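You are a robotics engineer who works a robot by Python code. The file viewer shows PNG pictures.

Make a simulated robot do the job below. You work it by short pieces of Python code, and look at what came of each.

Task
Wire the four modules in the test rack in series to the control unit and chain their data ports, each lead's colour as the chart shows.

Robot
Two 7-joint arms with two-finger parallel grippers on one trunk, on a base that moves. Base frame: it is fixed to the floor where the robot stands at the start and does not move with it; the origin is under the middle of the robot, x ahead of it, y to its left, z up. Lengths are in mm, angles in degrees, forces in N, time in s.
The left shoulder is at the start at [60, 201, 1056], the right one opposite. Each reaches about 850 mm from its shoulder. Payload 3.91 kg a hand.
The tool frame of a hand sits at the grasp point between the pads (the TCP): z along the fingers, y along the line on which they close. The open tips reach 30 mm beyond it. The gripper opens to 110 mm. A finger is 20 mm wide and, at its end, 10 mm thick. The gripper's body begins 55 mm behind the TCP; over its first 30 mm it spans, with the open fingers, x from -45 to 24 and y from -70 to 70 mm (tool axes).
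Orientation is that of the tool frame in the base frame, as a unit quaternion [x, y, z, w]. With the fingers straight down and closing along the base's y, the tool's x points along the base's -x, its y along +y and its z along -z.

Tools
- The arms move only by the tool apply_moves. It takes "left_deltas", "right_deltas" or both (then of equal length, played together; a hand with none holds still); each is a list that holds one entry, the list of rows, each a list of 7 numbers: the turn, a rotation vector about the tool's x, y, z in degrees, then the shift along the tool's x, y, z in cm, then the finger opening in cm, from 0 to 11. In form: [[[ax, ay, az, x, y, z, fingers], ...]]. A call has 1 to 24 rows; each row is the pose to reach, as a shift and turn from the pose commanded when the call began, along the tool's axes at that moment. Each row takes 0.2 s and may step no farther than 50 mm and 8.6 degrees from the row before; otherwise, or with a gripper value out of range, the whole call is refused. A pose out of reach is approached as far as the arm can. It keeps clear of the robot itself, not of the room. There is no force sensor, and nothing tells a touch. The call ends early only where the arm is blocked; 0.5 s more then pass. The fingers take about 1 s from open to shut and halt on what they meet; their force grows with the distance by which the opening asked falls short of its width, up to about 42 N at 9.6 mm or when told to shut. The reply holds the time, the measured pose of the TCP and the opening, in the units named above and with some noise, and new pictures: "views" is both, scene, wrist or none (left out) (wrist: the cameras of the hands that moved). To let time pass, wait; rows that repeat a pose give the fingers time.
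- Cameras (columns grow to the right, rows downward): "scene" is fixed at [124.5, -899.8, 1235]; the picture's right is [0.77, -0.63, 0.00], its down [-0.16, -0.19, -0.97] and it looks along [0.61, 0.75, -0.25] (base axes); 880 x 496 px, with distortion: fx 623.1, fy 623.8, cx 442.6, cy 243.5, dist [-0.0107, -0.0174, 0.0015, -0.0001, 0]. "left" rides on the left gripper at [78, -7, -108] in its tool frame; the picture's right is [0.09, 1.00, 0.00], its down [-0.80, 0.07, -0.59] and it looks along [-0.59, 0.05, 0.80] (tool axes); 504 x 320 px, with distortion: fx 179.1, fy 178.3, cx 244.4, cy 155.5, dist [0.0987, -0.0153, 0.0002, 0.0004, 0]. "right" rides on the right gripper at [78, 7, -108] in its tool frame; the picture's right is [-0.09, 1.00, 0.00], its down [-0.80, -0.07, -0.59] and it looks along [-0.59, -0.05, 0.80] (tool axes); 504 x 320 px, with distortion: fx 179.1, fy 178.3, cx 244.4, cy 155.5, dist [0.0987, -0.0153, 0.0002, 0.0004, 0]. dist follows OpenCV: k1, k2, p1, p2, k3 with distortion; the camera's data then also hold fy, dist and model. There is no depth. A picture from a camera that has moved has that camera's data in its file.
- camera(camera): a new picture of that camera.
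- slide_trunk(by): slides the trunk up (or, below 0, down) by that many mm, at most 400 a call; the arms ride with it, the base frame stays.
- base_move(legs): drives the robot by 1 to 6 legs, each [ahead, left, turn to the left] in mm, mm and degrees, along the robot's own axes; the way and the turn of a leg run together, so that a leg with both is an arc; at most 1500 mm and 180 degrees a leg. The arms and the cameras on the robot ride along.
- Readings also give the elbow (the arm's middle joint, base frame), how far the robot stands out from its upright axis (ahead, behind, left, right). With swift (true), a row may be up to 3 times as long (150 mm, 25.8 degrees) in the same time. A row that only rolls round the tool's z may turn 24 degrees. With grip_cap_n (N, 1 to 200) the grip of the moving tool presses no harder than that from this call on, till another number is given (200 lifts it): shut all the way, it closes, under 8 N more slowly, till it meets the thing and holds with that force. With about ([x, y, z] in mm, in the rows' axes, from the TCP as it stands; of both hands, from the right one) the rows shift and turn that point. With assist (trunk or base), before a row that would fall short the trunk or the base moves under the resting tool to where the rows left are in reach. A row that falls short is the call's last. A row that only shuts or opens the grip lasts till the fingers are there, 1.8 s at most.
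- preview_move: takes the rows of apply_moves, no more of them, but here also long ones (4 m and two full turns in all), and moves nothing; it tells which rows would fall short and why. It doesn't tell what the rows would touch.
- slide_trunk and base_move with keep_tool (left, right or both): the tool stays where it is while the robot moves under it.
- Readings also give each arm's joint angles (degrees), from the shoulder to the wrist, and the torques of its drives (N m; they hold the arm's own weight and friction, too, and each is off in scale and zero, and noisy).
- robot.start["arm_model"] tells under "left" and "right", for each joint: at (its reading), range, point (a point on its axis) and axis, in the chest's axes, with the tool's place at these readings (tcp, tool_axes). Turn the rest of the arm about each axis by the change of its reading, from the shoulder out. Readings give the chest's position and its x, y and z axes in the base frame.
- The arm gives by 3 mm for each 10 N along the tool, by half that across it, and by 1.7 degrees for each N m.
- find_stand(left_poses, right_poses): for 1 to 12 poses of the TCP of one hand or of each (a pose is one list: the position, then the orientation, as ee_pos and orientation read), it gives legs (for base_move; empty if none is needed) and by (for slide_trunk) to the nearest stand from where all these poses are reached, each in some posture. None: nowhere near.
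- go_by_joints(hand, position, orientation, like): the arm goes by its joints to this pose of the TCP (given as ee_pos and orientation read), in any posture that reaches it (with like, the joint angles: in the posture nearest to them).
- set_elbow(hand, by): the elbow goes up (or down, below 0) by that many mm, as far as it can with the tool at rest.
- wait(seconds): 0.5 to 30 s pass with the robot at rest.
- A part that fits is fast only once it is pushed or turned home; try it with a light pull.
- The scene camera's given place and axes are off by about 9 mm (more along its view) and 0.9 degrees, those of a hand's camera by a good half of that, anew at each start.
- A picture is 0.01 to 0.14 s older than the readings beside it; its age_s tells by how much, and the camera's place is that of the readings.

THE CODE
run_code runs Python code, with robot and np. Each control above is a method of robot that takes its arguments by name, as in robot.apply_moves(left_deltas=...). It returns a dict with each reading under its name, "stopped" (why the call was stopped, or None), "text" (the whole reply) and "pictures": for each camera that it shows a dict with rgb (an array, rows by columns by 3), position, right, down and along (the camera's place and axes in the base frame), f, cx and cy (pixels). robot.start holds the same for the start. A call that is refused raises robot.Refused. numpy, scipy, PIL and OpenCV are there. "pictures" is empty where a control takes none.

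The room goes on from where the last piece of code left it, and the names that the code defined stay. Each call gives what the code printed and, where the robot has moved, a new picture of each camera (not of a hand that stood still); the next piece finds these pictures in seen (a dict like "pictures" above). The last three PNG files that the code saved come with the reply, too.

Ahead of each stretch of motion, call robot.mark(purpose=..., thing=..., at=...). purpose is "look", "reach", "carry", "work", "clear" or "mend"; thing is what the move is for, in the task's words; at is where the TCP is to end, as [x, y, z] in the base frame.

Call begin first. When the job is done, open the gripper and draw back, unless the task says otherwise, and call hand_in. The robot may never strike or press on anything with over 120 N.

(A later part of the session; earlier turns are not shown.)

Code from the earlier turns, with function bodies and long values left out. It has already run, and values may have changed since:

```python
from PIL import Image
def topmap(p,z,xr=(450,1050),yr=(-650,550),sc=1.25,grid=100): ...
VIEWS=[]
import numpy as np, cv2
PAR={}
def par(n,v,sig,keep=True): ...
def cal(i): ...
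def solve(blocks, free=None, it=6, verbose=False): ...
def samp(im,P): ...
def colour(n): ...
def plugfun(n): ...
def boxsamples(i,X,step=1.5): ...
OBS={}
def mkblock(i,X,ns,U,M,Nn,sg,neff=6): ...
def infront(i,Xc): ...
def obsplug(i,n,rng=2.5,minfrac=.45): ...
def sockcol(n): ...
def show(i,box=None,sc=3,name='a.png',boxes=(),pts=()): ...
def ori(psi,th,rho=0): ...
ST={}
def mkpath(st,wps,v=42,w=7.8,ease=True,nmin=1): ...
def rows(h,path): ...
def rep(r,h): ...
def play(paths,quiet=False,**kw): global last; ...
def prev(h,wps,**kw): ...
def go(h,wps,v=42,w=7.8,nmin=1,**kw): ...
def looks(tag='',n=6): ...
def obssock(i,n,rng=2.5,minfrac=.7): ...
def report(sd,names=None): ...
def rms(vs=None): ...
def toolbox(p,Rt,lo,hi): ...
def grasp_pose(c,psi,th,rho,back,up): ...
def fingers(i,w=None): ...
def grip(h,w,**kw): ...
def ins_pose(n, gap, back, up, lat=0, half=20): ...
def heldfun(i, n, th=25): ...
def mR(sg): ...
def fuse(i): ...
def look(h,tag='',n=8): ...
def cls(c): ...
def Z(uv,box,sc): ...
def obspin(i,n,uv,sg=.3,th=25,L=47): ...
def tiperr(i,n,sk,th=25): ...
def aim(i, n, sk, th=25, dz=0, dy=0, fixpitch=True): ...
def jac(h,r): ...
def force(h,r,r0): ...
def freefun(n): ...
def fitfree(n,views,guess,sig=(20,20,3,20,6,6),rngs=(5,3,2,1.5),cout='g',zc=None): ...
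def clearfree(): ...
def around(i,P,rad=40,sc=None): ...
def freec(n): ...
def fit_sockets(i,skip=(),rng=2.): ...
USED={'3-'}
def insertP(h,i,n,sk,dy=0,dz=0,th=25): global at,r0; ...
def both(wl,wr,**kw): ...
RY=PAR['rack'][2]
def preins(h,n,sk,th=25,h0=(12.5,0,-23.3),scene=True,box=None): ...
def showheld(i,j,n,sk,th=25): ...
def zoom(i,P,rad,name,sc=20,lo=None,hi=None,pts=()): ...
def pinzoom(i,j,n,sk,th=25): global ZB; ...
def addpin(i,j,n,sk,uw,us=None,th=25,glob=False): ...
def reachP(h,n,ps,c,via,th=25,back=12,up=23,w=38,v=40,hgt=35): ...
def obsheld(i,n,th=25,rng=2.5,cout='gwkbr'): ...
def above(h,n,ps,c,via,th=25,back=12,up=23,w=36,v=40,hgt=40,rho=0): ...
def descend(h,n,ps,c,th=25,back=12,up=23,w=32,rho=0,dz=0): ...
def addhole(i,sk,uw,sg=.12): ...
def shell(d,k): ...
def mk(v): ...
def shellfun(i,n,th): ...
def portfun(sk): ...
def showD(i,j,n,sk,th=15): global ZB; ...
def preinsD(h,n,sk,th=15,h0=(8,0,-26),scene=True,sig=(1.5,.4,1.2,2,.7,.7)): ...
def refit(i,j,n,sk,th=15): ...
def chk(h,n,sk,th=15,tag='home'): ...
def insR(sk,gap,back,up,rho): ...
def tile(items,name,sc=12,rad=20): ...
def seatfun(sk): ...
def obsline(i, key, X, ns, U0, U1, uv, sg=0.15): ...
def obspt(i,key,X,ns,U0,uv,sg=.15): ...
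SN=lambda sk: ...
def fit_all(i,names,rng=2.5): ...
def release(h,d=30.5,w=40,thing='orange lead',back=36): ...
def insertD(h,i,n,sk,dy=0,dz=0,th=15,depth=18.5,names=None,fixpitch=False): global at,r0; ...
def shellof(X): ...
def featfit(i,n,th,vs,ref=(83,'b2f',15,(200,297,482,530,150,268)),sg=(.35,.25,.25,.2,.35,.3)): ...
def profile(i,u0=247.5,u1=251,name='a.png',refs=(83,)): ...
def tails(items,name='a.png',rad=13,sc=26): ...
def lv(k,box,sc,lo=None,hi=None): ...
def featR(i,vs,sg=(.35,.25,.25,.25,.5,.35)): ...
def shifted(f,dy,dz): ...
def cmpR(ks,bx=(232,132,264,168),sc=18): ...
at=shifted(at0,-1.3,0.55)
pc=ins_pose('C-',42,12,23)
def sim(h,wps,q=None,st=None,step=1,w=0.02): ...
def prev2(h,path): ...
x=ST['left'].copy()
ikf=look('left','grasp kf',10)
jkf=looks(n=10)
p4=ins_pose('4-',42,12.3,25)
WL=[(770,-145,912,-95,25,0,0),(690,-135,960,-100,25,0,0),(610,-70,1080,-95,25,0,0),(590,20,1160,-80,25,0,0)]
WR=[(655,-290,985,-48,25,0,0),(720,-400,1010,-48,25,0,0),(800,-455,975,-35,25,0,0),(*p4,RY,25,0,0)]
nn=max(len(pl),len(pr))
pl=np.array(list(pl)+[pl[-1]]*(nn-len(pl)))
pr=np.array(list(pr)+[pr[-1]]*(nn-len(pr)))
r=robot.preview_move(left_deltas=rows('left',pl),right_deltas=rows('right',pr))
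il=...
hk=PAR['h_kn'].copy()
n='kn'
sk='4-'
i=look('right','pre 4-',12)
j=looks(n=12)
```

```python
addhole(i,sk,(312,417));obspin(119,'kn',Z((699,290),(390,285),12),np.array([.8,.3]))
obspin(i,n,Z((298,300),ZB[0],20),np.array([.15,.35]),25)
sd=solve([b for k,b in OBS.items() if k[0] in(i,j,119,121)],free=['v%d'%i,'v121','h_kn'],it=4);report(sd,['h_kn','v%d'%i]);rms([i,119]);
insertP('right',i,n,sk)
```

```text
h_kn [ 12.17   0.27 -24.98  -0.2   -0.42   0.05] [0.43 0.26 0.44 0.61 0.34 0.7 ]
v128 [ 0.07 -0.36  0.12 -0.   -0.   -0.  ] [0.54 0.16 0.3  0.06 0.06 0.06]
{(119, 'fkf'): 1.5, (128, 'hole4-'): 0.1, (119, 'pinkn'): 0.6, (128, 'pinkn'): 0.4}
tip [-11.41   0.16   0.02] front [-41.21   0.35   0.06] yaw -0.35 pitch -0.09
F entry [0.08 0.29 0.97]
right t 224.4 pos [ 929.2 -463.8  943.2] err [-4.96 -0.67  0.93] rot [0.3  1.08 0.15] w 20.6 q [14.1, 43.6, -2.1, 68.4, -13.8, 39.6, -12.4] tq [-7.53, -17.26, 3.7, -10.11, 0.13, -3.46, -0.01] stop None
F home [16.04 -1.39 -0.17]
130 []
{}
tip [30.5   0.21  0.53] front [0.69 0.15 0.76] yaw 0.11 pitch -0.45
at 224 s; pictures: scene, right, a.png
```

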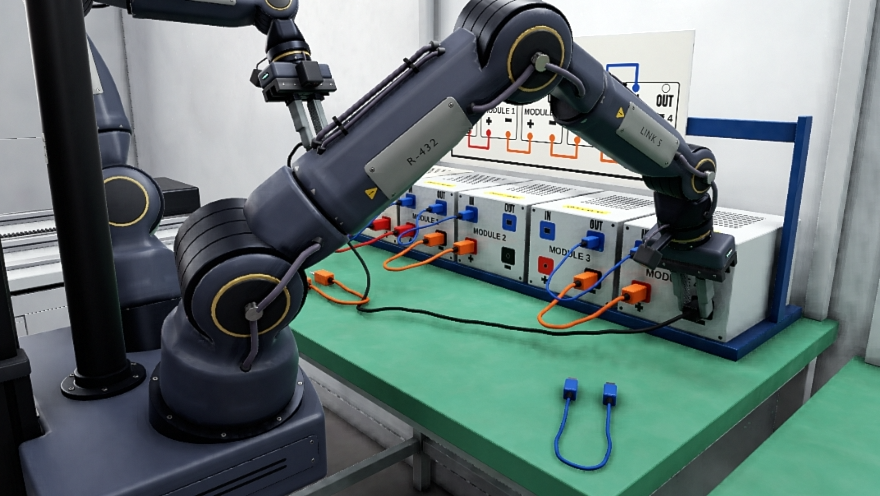

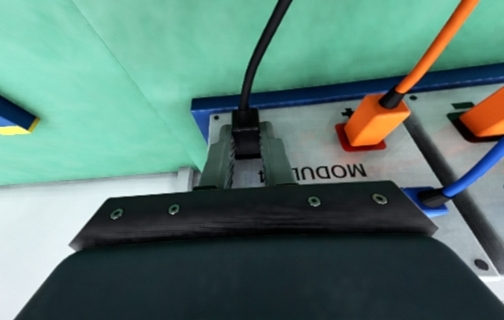

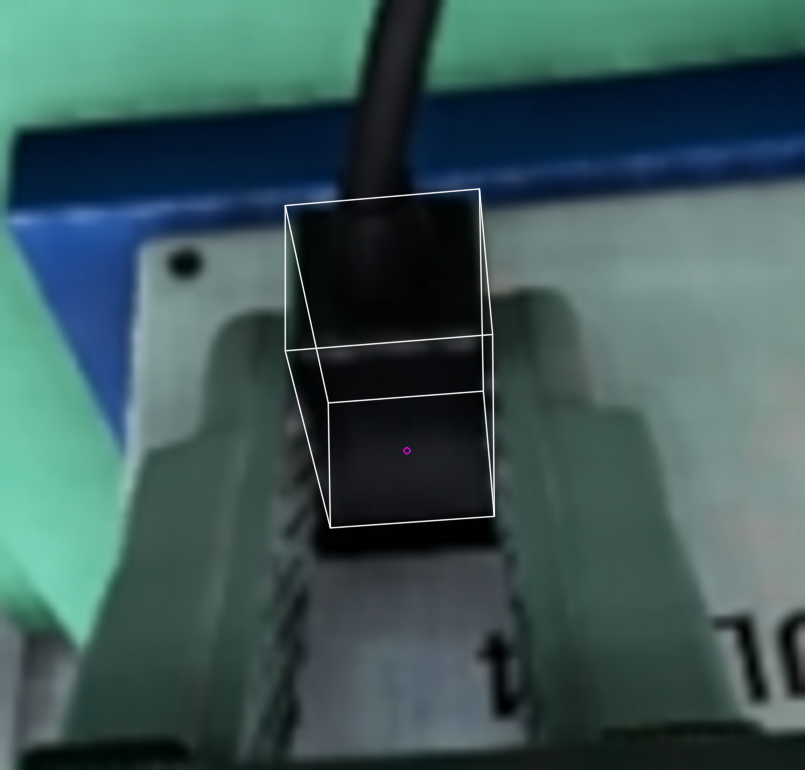

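```python
x=at(30.5);x[6]=34;upR=x.copy();upR[:3]-=38*ori(*x[3:6])[:,2]
WR=[tuple(upR),(830,-420,1060,20,25,0,35),(740,-230,1100,65,25,0,35),(705,-40,1070,88,25,0,35)]
WL=[(620,140,1165,-62,25,0,0),(665,300,1125,-30,25,0,0),(690,375,1060,0,25,0,0)]
go1=grasp_pose([680,185,864],85,25,0,12,25)
p3=ins_pose('3+',42,12,24)
prev('right',WR+[(*go1,85,25,0,35),(690,100,1000,70,25,0,35),(*p3,RY,25,0,35)]);sim('right',WR+[(*go1,85,25,0,35)],step=4)
prev('left',WL+[(*pc,RY,25,0,0)]);sim('left',WL+[(*pc,RY,25,0,0)],step=3)
js=looks(n=10);clearfree()
Xo=fitfree('o1l',[js],(668,180,92),sig=(20,20,.7,20,2,2));show(js,(295,255,385,325),12,'b.png',[Xo])
```

```text
35 rows: every row is in reach
0 [ 922. -465.  961.    5.   25.    0.] [ 14.  41.  -2.  70. -14.  40. -12.] 0.0 [ 553. -452. 1278.]
4 [ 821. -410. 1065.   23.   25.    0.] [ 13.  19.   5.  88. -11.  49. -27.] 0.0 [ 445. -455. 1348.]
8 [ 759. -291. 1096.   53.   25.    0.] [  8.  14.  15.  95.  -7.  56. -44.] 0.0 [ 418. -447. 1361.]
12 [ 720. -135. 1091.   80.   25.    0.] [ -5.  24.  24.  93.  -9.  58. -47.] 0.0 [ 473. -416. 1350.]
16 [ 697.   18. 1045.   88.   25.    0.] [-22.  42.  23.  85. -16.  52. -37.] 0.0 [ 538. -322. 1323.]
20 [682. 138. 936.  86.  25.   0.] [-35.  63.  16.  74. -20.  40. -27.] 0.0 [ 569. -206. 1261.]
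22 [679. 173. 889.  85.  25.   0.] [-38.  71.  14.  68. -21.  37. -24.] 0.0 [ 572. -167. 1227.]
17 rows: every row is in reach
0 [ 595.   42. 1162.  -77.   25.    0.] [-10.  -4.   3. 104.   4.  76. -69.] 0.0 [ 272.  192. 1372.]
3 [ 625.  160. 1164.  -59.   25.    0.] [ -1.  -4.  -7.  97.   3.  77. -71.] 0.0 [ 272.  188. 1373.]
6 [ 657.  273. 1137.  -37.   25.    0.] [  8.   2. -16.  89.   6.  70. -69.] 0.0 [ 310.  191. 1373.]
9 [ 675.  341. 1101.  -14.   25.    0.] [ 12.   7. -21.  88.   6.  59. -56.] 0.0 [ 339.  199. 1369.]
12 [ 715.  383. 1029.    2.   25.    0.] [ 14.  18. -23.  87.  10.  45. -45.] 0.0 [ 400.  214. 1349.]
15 [809. 392. 952.   4.  25.   0.] [ 17.  38. -21.  72.  14.  41. -42.] 0.0 [ 495.  233. 1287.]
16 [823. 392. 940.   4.  25.   0.] [ 17.  41. -21.  69.  14.  41. -41.] 0.0 [ 508.  234. 1274.]
o1l [669.3  161.9    9.9   92.8   -0.24  -0.16] [1.12 2.2  0.69 1.76 1.09 1.64] [0.6]
at 224 s; pictures: scene, b.png
```

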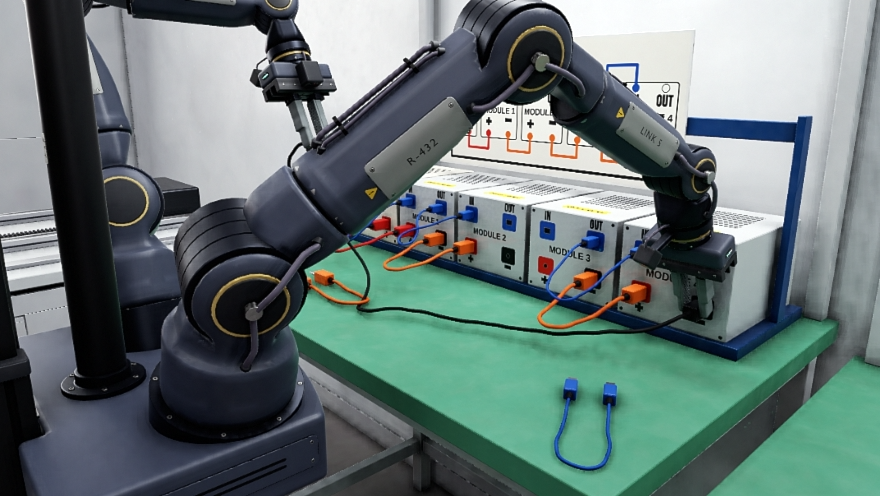

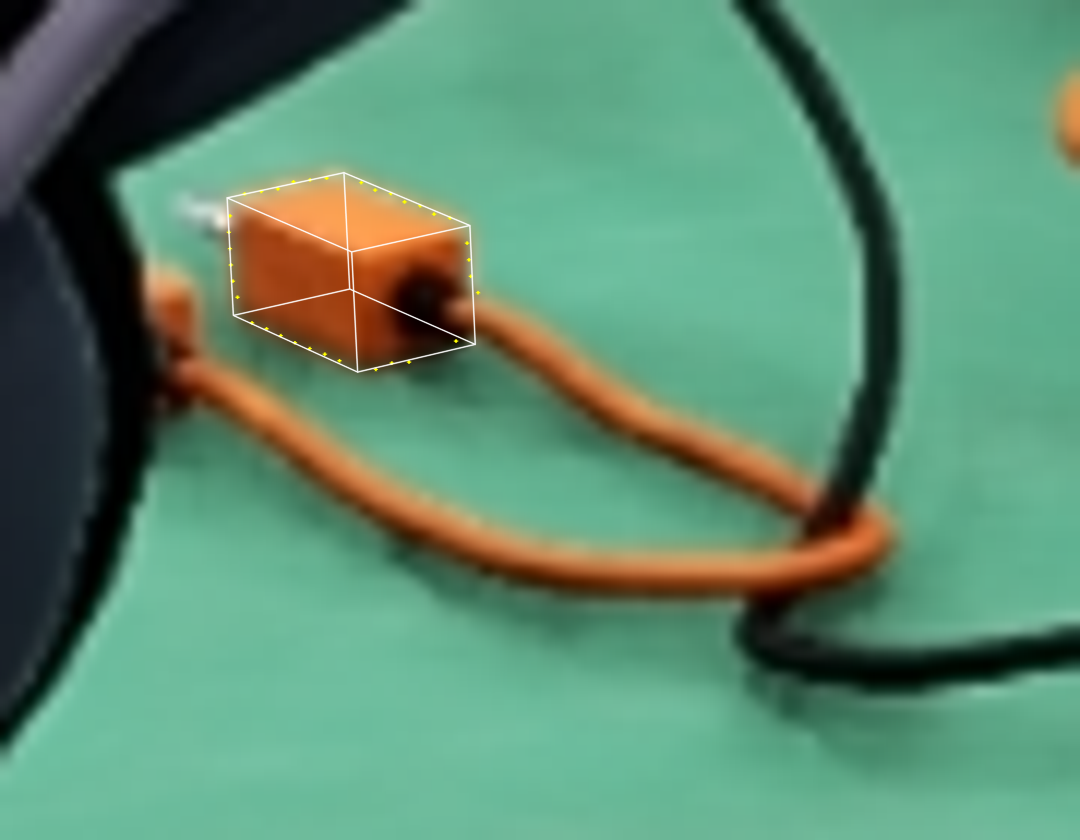

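```python
upR=release('right',30.5,34,'black lead',38)
WR=[upR,(830,-420,1060,20,25,0,35),(740,-230,1100,65,25,0,35),(705,-50,1070,90,25,0,35)]
WL=[(615,150,1165,-60,25,0,0),(660,330,1110,-20,25,0,0)]
pl=mkpath(ST['left'],WL,v=32);pr=mkpath(ST['right'],WR,v=42);print(len(pl),len(pr))
robot.mark(purpose='carry',thing='black lead',at=[660.,330.,1110.])
play({'left':pl,'right':pr})
il=look('left','carry kf',8);ir=look('right','watch',10);js=looks(n=10)
show(il,(150,0,504,200),3.6,'a.png');show(ir,(130,0,380,200),5,'b.png');show(js,(295,225,425,345),9,'c.png')
```

```text
12 16
left t 229.5 pos [ 660.5  332.2 1111.4] err [0.5 2.2 1.4] rot [ 0.07 -0.35 -0.25] w 20.9 q [11.8, 4.0, -20.4, 89.5, 6.7, 62.3, -61.6] tq [-2.75, -9.28, 2.12, -5.88, 0.28, -0.34, 0.07] stop None
right t 229.5 pos [ 705.1  -49.1 1068.7] err [ 0.1  0.9 -1.3] rot [ 0.22 -0.1   0.06] w 34.8 q [-13.1, 33.8, 25.6, 89.0, -13.0, 56.2, -45.9] tq [-3.85, -12.27, 3.71, -5.65, 0.19, -0.27, -0.03] stop None
at 230 s; pictures: scene, right, left, a.png, b.png, c.png
```

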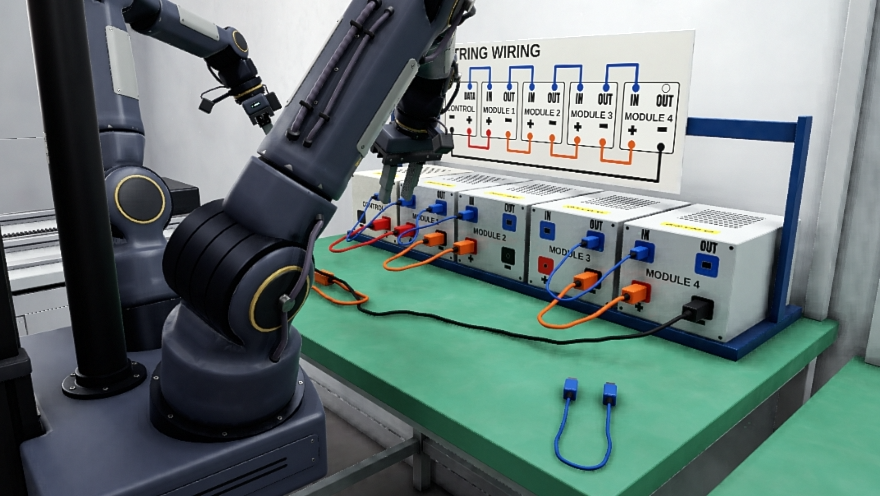

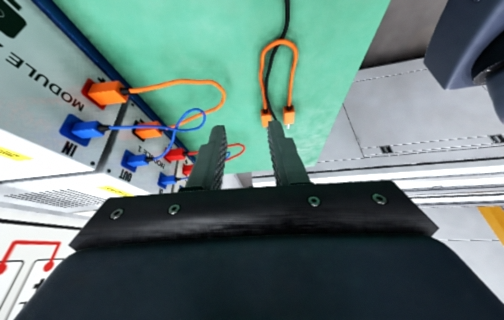

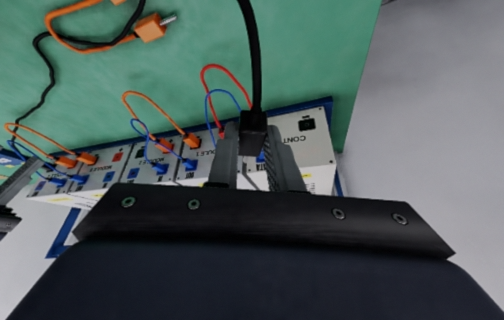

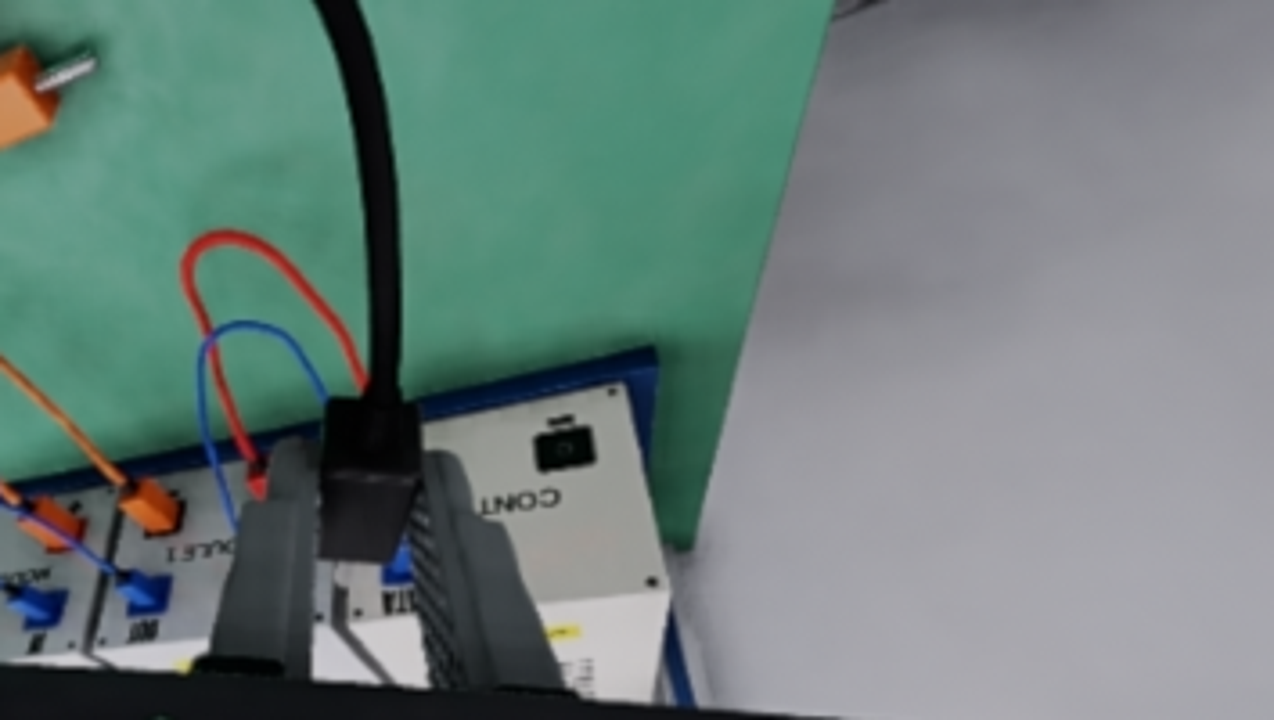

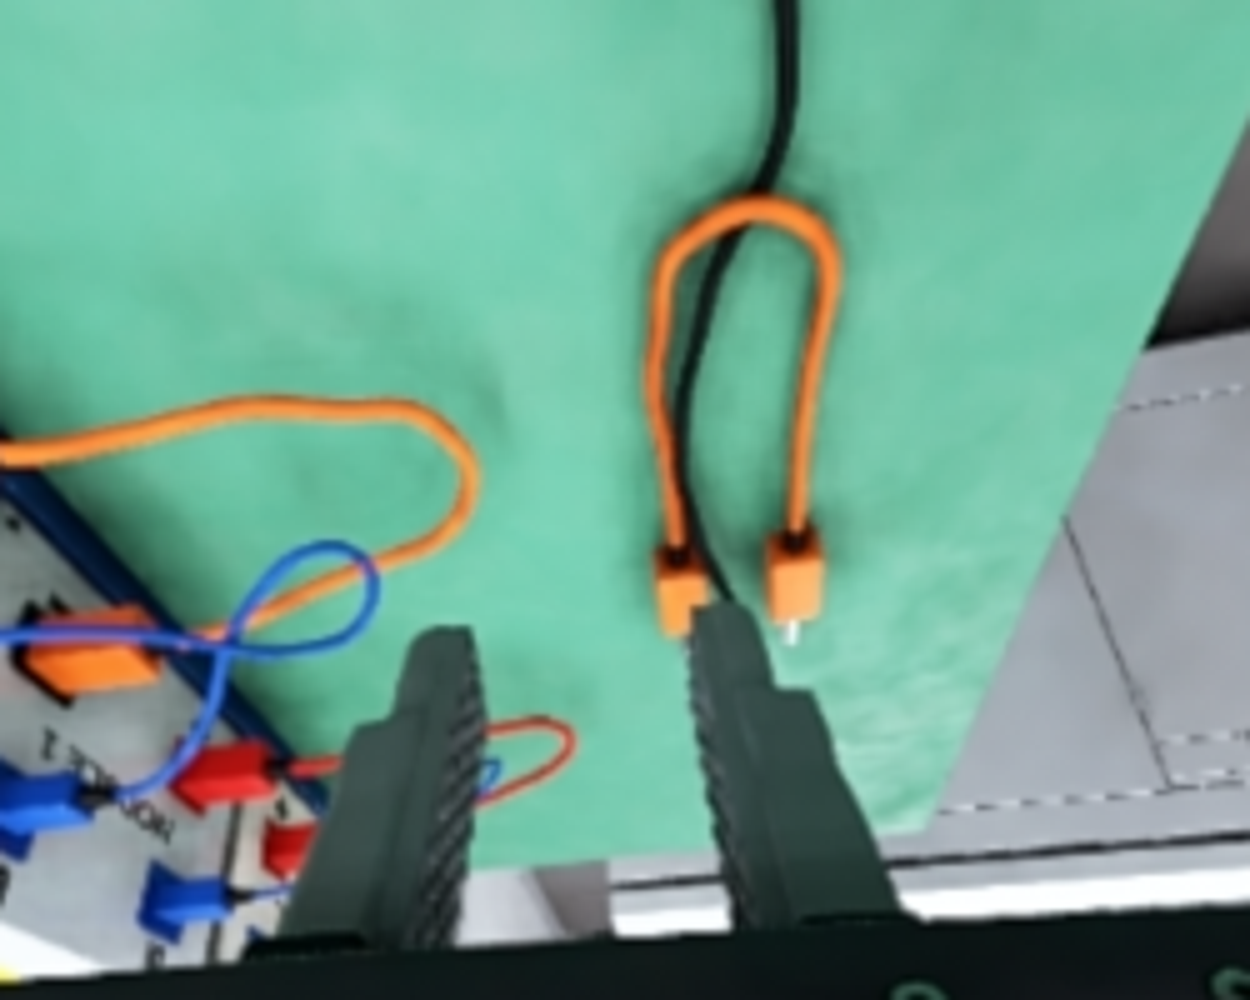

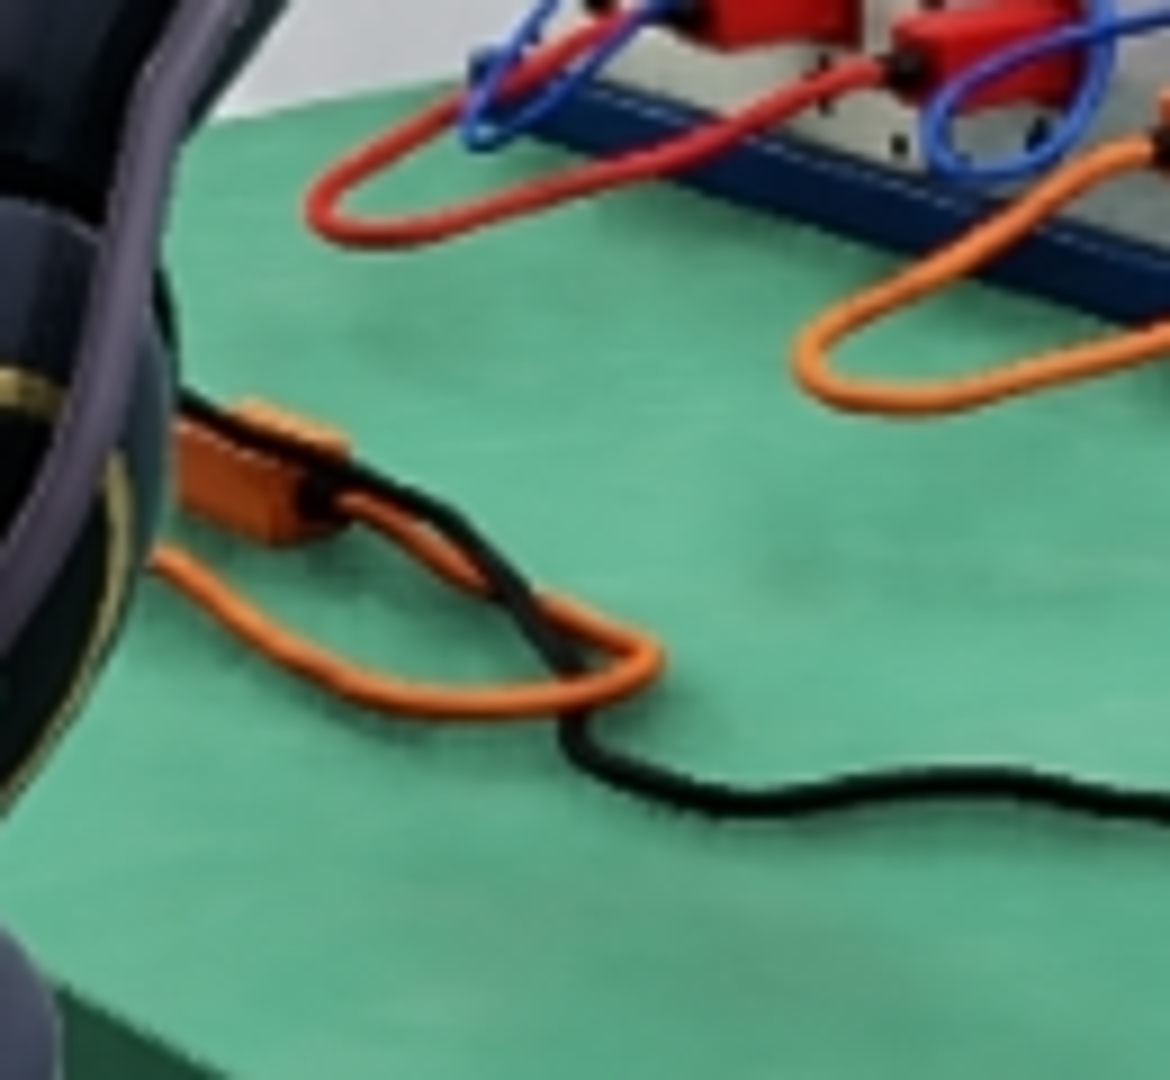

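```python
robot.mark(purpose='carry',thing='black lead',at=[670.,408.,955.])
go('left',[(650,385,1030,8,25,0,0),(668,408,955,25,25,0,0)],v=30)
ir=look('right','watch',10);js=looks(n=10);il=look('left','carry kf',8)
show(ir,(210,20,330,150),8,'b.png');show(js,(295,225,425,345),9,'c.png')
```

```text
left t 231.6 pos [667.8 410.9 955.3] err [-0.2  2.9  0.3] rot [ 0.23 -0.4   0.  ] w 20.9 q [13.6, 20.2, -31.1, 99.7, 10.7, 26.0, -30.5] tq [-3.49, -11.9, 0.69, -5.05, 0.1, -0.54, 0.01] stop None
at 232 s; pictures: scene, left, b.png, c.png
```

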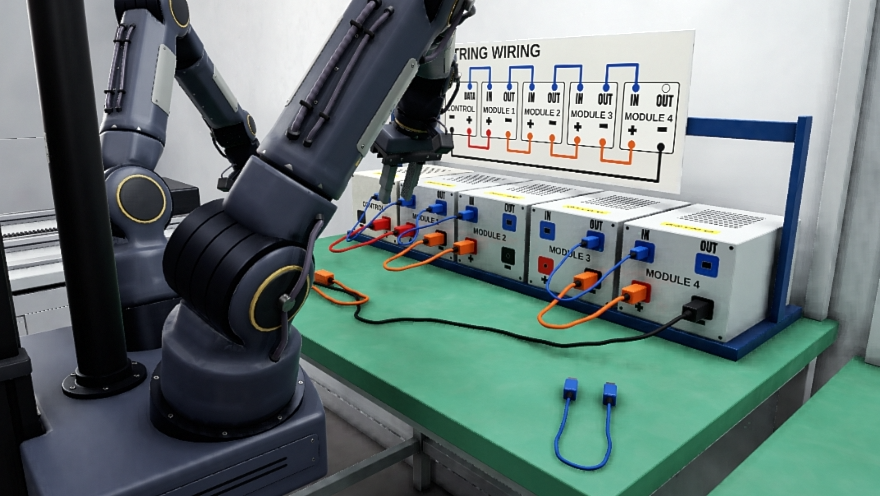

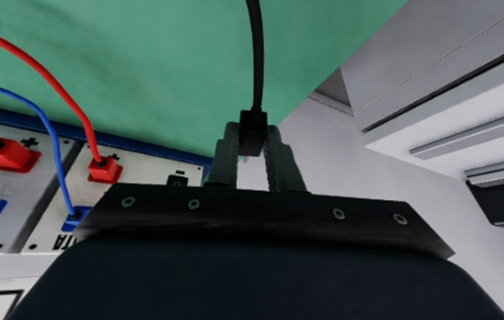

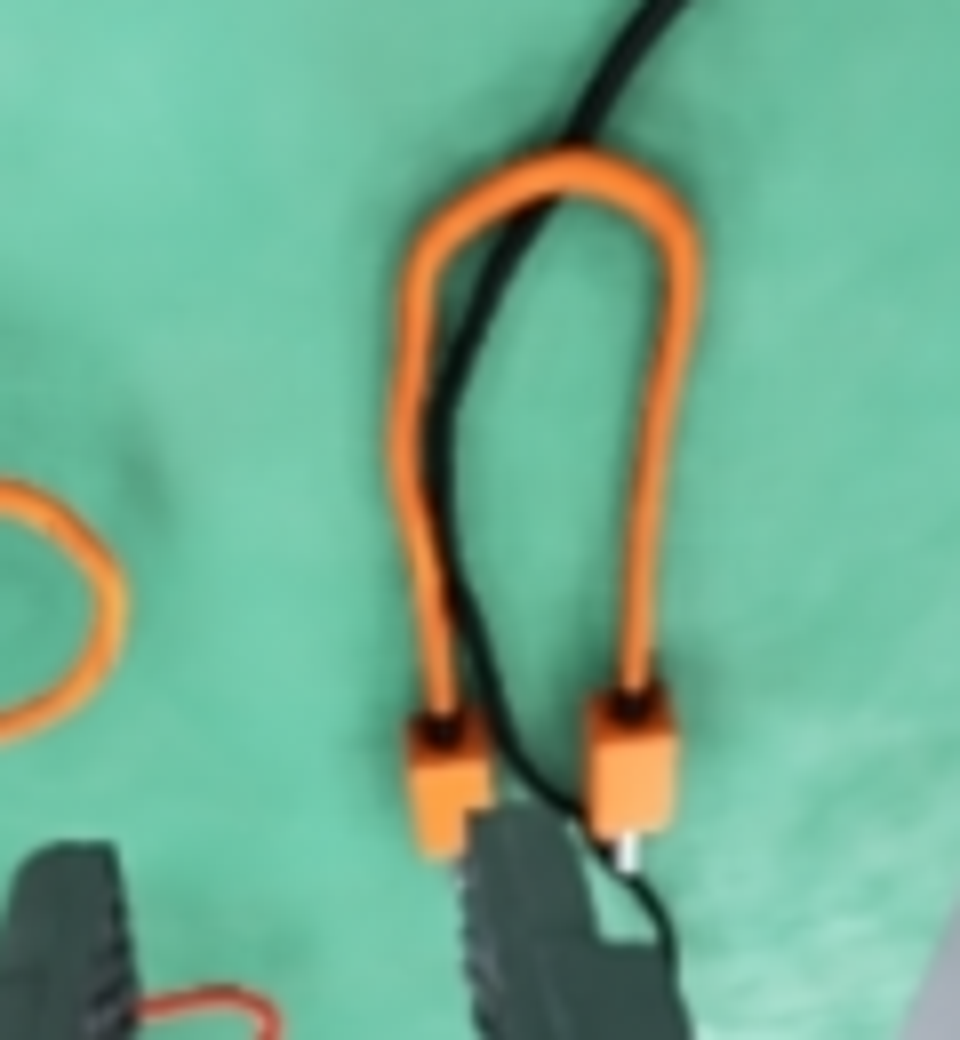

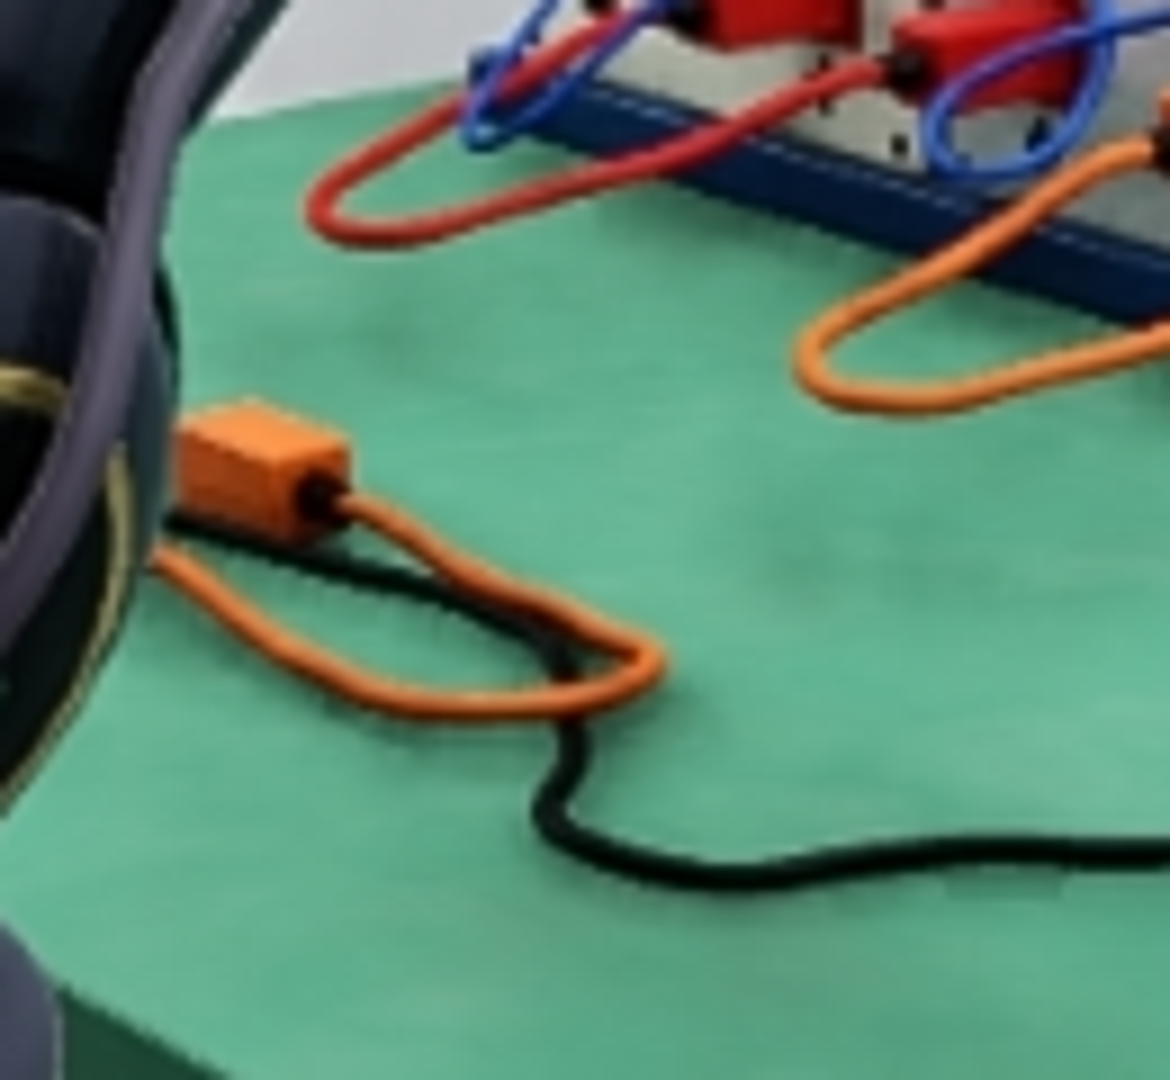

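```python
n='kf';sk='C-'
par('h_kf',[12.3,0,-23.6,0,0,0],[1.2,.4,1.,1.5,.7,.7],keep=False)
vs=[ikf,126,il]
print([ (k,VIEWS[k]['cam']) for k in vs+[jkf]])
for it in range(3):
    for k in vs+[jkf]: obsheld(k,n,25,2,cout='g')
    sd=solve([b for k,b in OBS.items() if k[1]=='hkf'],free=['v%d'%k for k in vs]+['h_kf'],it=4)
report(sd,['h_kf']);rms(vs+[jkf]);hk=PAR['h_kf'].copy()
pc=ins_pose(sk,42,hk[0],-hk[2])
robot.mark(purpose='carry',thing='black lead',at=[float(x) for x in pc])
go('left',[(750,398,942,14,25,0,0),(*pc,RY,25,0,0)],v=32)
i=look('left','pre C-',12);j=looks(n=12);VIEWS[j]['hand']=i;print(i,j,fit_sockets(i,USED|{sk},3))
tiperr(i,n,sk);showheld(i,j,n,sk);pinzoom(i,j,n,sk)
```

```text
[(124, 'left'), (126, 'left'), (137, 'left'), (125, 'scene')]
h_kf [ 12.72  -0.47 -23.54  -1.56   0.66  -0.17] [0.47 0.13 0.36 0.52 0.36 0.54]
{(124, 'hkf'): 0.3, (126, 'hkf'): 0.6, (137, 'hkf'): 1.9, (125, 'hkf'): 3.0}
left t 233.3 pos [823.3 391.6 940.7] err [ 0.69 -0.03 -0.22] rot [-0.08 -0.1  -0.07] w 20.9 q [18.0, 39.8, -18.8, 69.6, 12.5, 40.6, -40.2] tq [-4.79, -17.1, 0.38, -6.21, 0.09, -0.36, 0.04] stop None
138 139 []
tip [-11.88   0.46  -0.3 ] front [-41.67   0.14   0.44] yaw 0.62 pitch -1.42
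(307, 193, 371, 244) 12.5
  mark [302. 304.]
  mark [272. 423.]
  mark [309. 293.]
  mark [411. 275.]
at 233 s; pictures: scene, left, a.png, b.png, c.png
```

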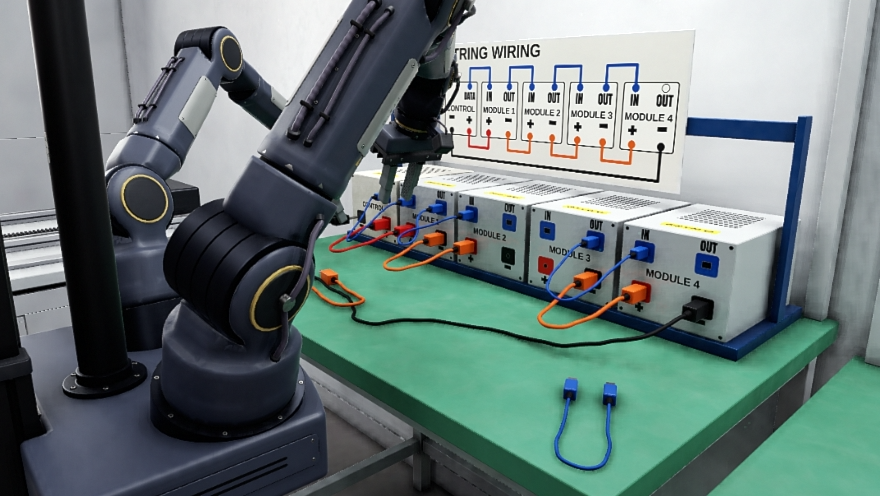

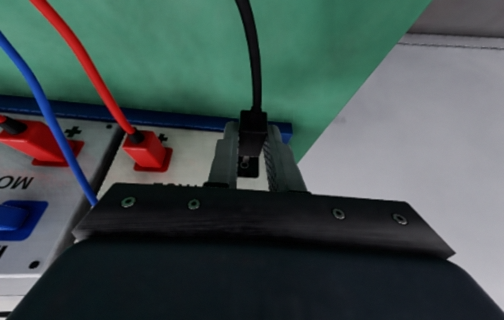

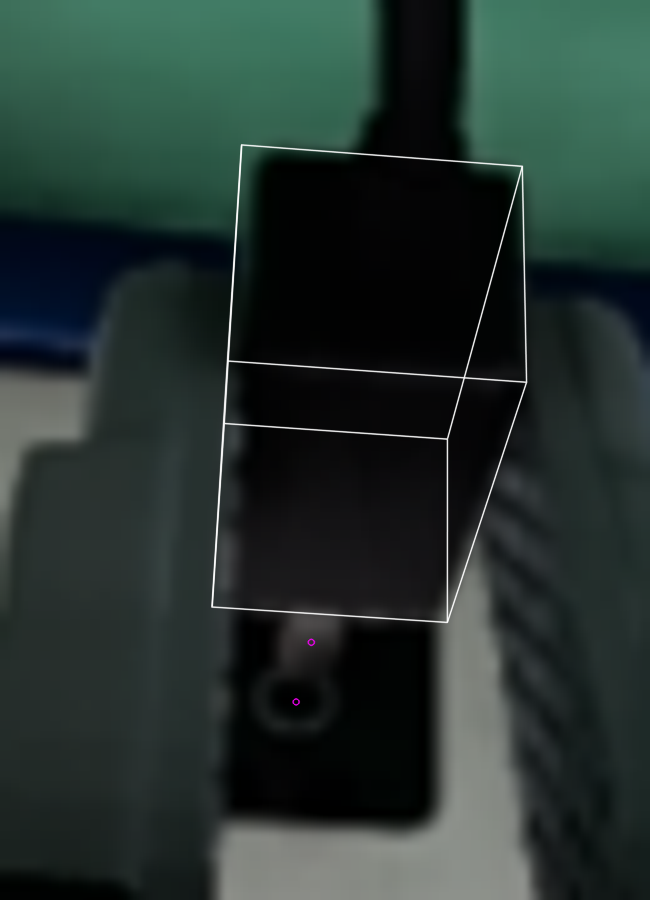

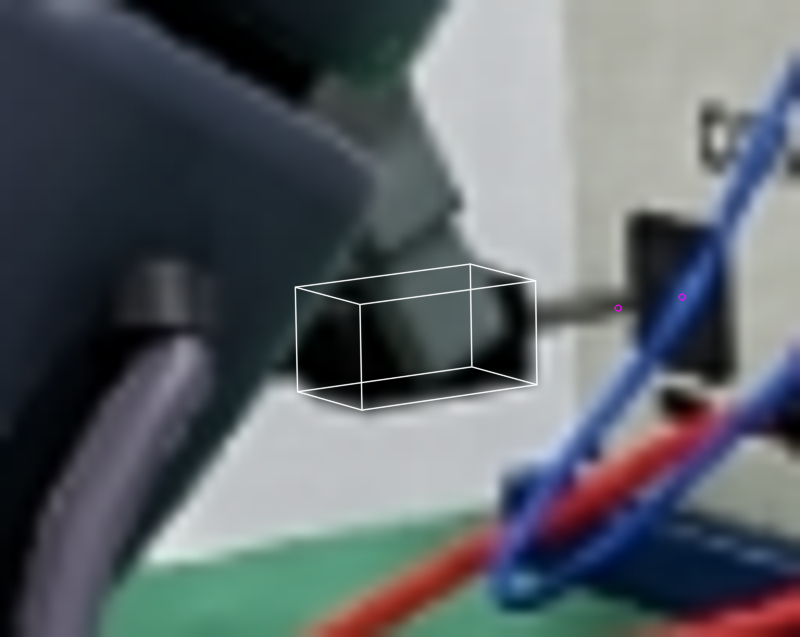

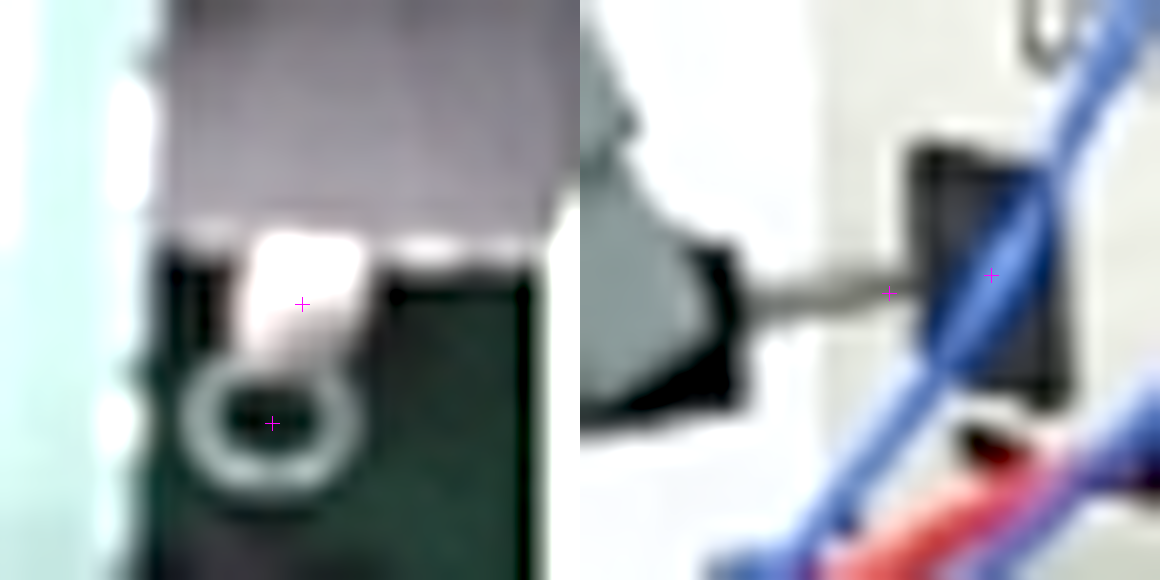

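```python
par('h_kf',[12.3,0,-23.6,0,0,0],[1.2,.4,1.,.7,.7,.7],keep=False)
for k in (137,125): OBS.pop((k,'hkf'),None)
addhole(i,sk,(271,417))
obspin(i,n,Z((301,314),ZB[0],20),np.array([.15,.35]),25);obspin(j,n,Z((309,283),ZB[1],20),np.array([1.5,.35]),25)
X4,ns4=heldfun(ikf,n,25)
OBS[(ikf,'tab')]=(lambda:np.array([(X4(np.zeros((1,3)))[0,2]-PAR['table'][0]-9.8)/.5]),ns4+['table'],3.,1.)
for it in range(2):
    obsheld(j,n,25,1.5,cout='wx')
    sd=solve([b for k,b in OBS.items() if k[0] in(i,j,124,126) and k[1][0]!='f'],free=['v%d'%i,'v124','v126','h_kf'],it=4)
report(sd,['h_kf','v%d'%i]);rms([i,j,124,126]);tiperr(i,n,sk);showheld(i,j,n,sk);pinzoom(i,j,n,sk)
```

```text
h_kf [ 13.03  -0.41 -23.83  -0.71   0.62  -0.22] [0.43 0.12 0.3  0.36 0.19 0.53]
v138 [-0.17  0.06  0.4   0.   -0.01 -0.  ] [0.46 0.17 0.25 0.06 0.06 0.06]
{(124, 'hkf'): 0.5, (126, 'hkf'): 0.7, (138, 'holeC-'): 0.3, (138, 'pinkf'): 0.2, (139, 'pinkf'): 0.3, (124, 'tab'): 0.9, (139, 'hkf'): 0.7}
tip [-11.71   0.55   0.56] front [-41.51   0.25   0.85] yaw 0.58 pitch -0.57
(307, 193, 371, 244) 12.5
  mark [302. 293.]
  mark [271. 398.]
  mark [309. 306.]
  mark [411. 295.]
at 233 s; pictures: a.png, b.png, c.png
```

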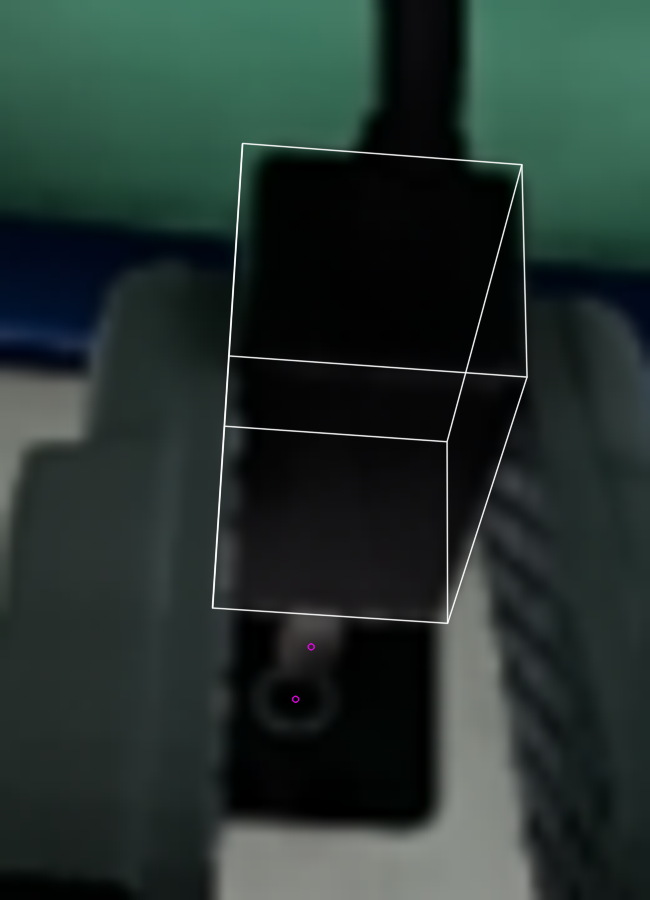

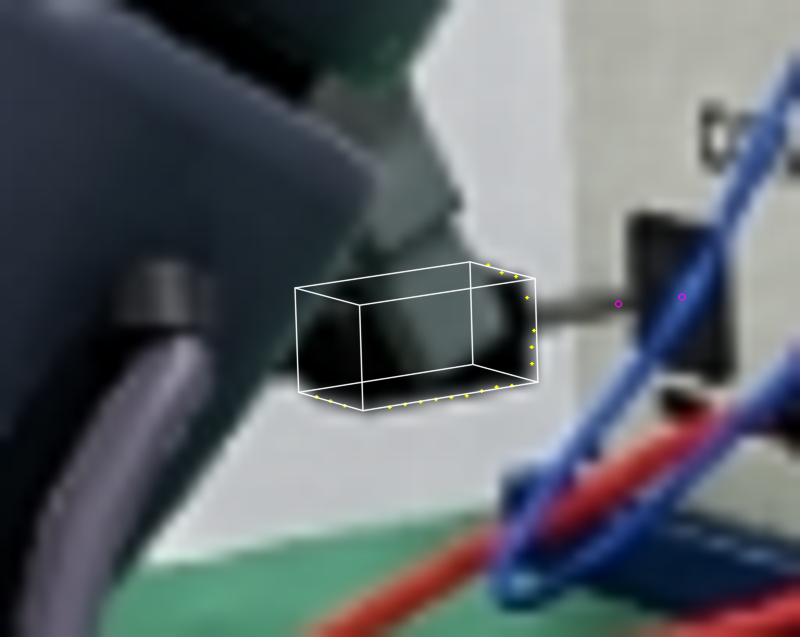

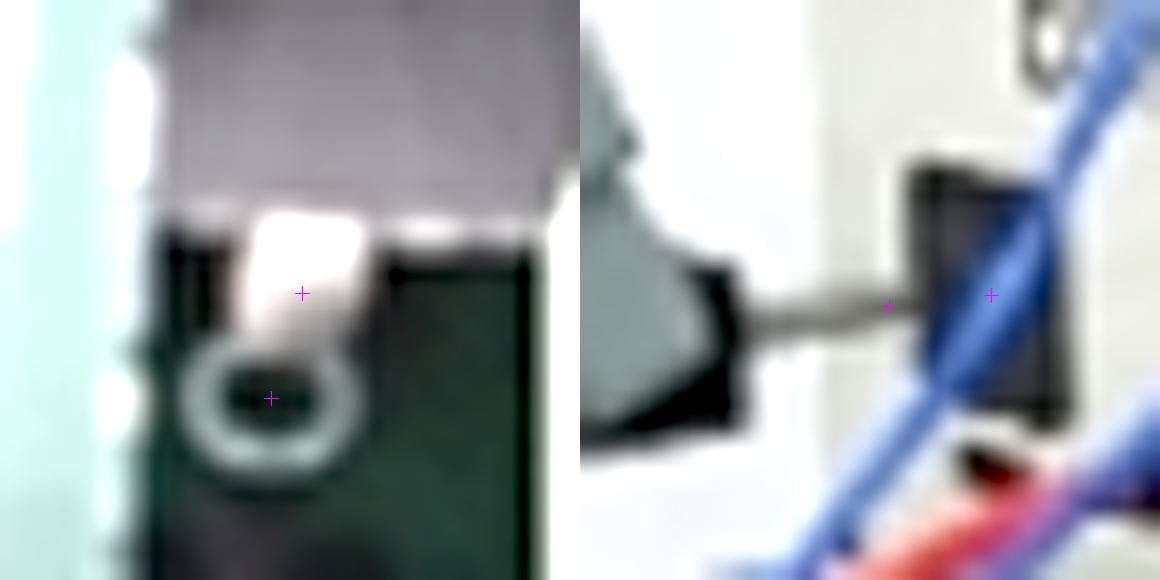

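```python
insertP('left',i,n,sk)
ir=look('right','watch',10);js=looks(n=10);print(ir,js)
show(ir,(210,20,330,150),8,'b.png');show(js,(295,195,425,345),7,'c.png',[seatfun('C-')[0]])
```

```text
tip [-11.71   0.55   0.56] front [-41.51   0.25   0.85] yaw 0.58 pitch -0.57
F entry [ 0.88 -0.48  2.01]
left t 235.6 pos [863.3 395.9 940.4] err [-7.65  0.64  0.65] rot [-0.36  0.97 -0.14] w 20.9 q [18.0, 47.0, -18.6, 56.9, 12.3, 46.3, -37.4] tq [-10.15, -19.25, 2.9, -11.34, 1.21, -3.87, 0.06] stop None
F home [19.96  3.37  0.43]
140 []
{}
tip [29.46  0.2  -0.72] front [-0.34  0.24 -0.41] yaw -0.08 pitch -0.6
141 142
at 236 s; pictures: scene, left, a.png, b.png, c.png
```

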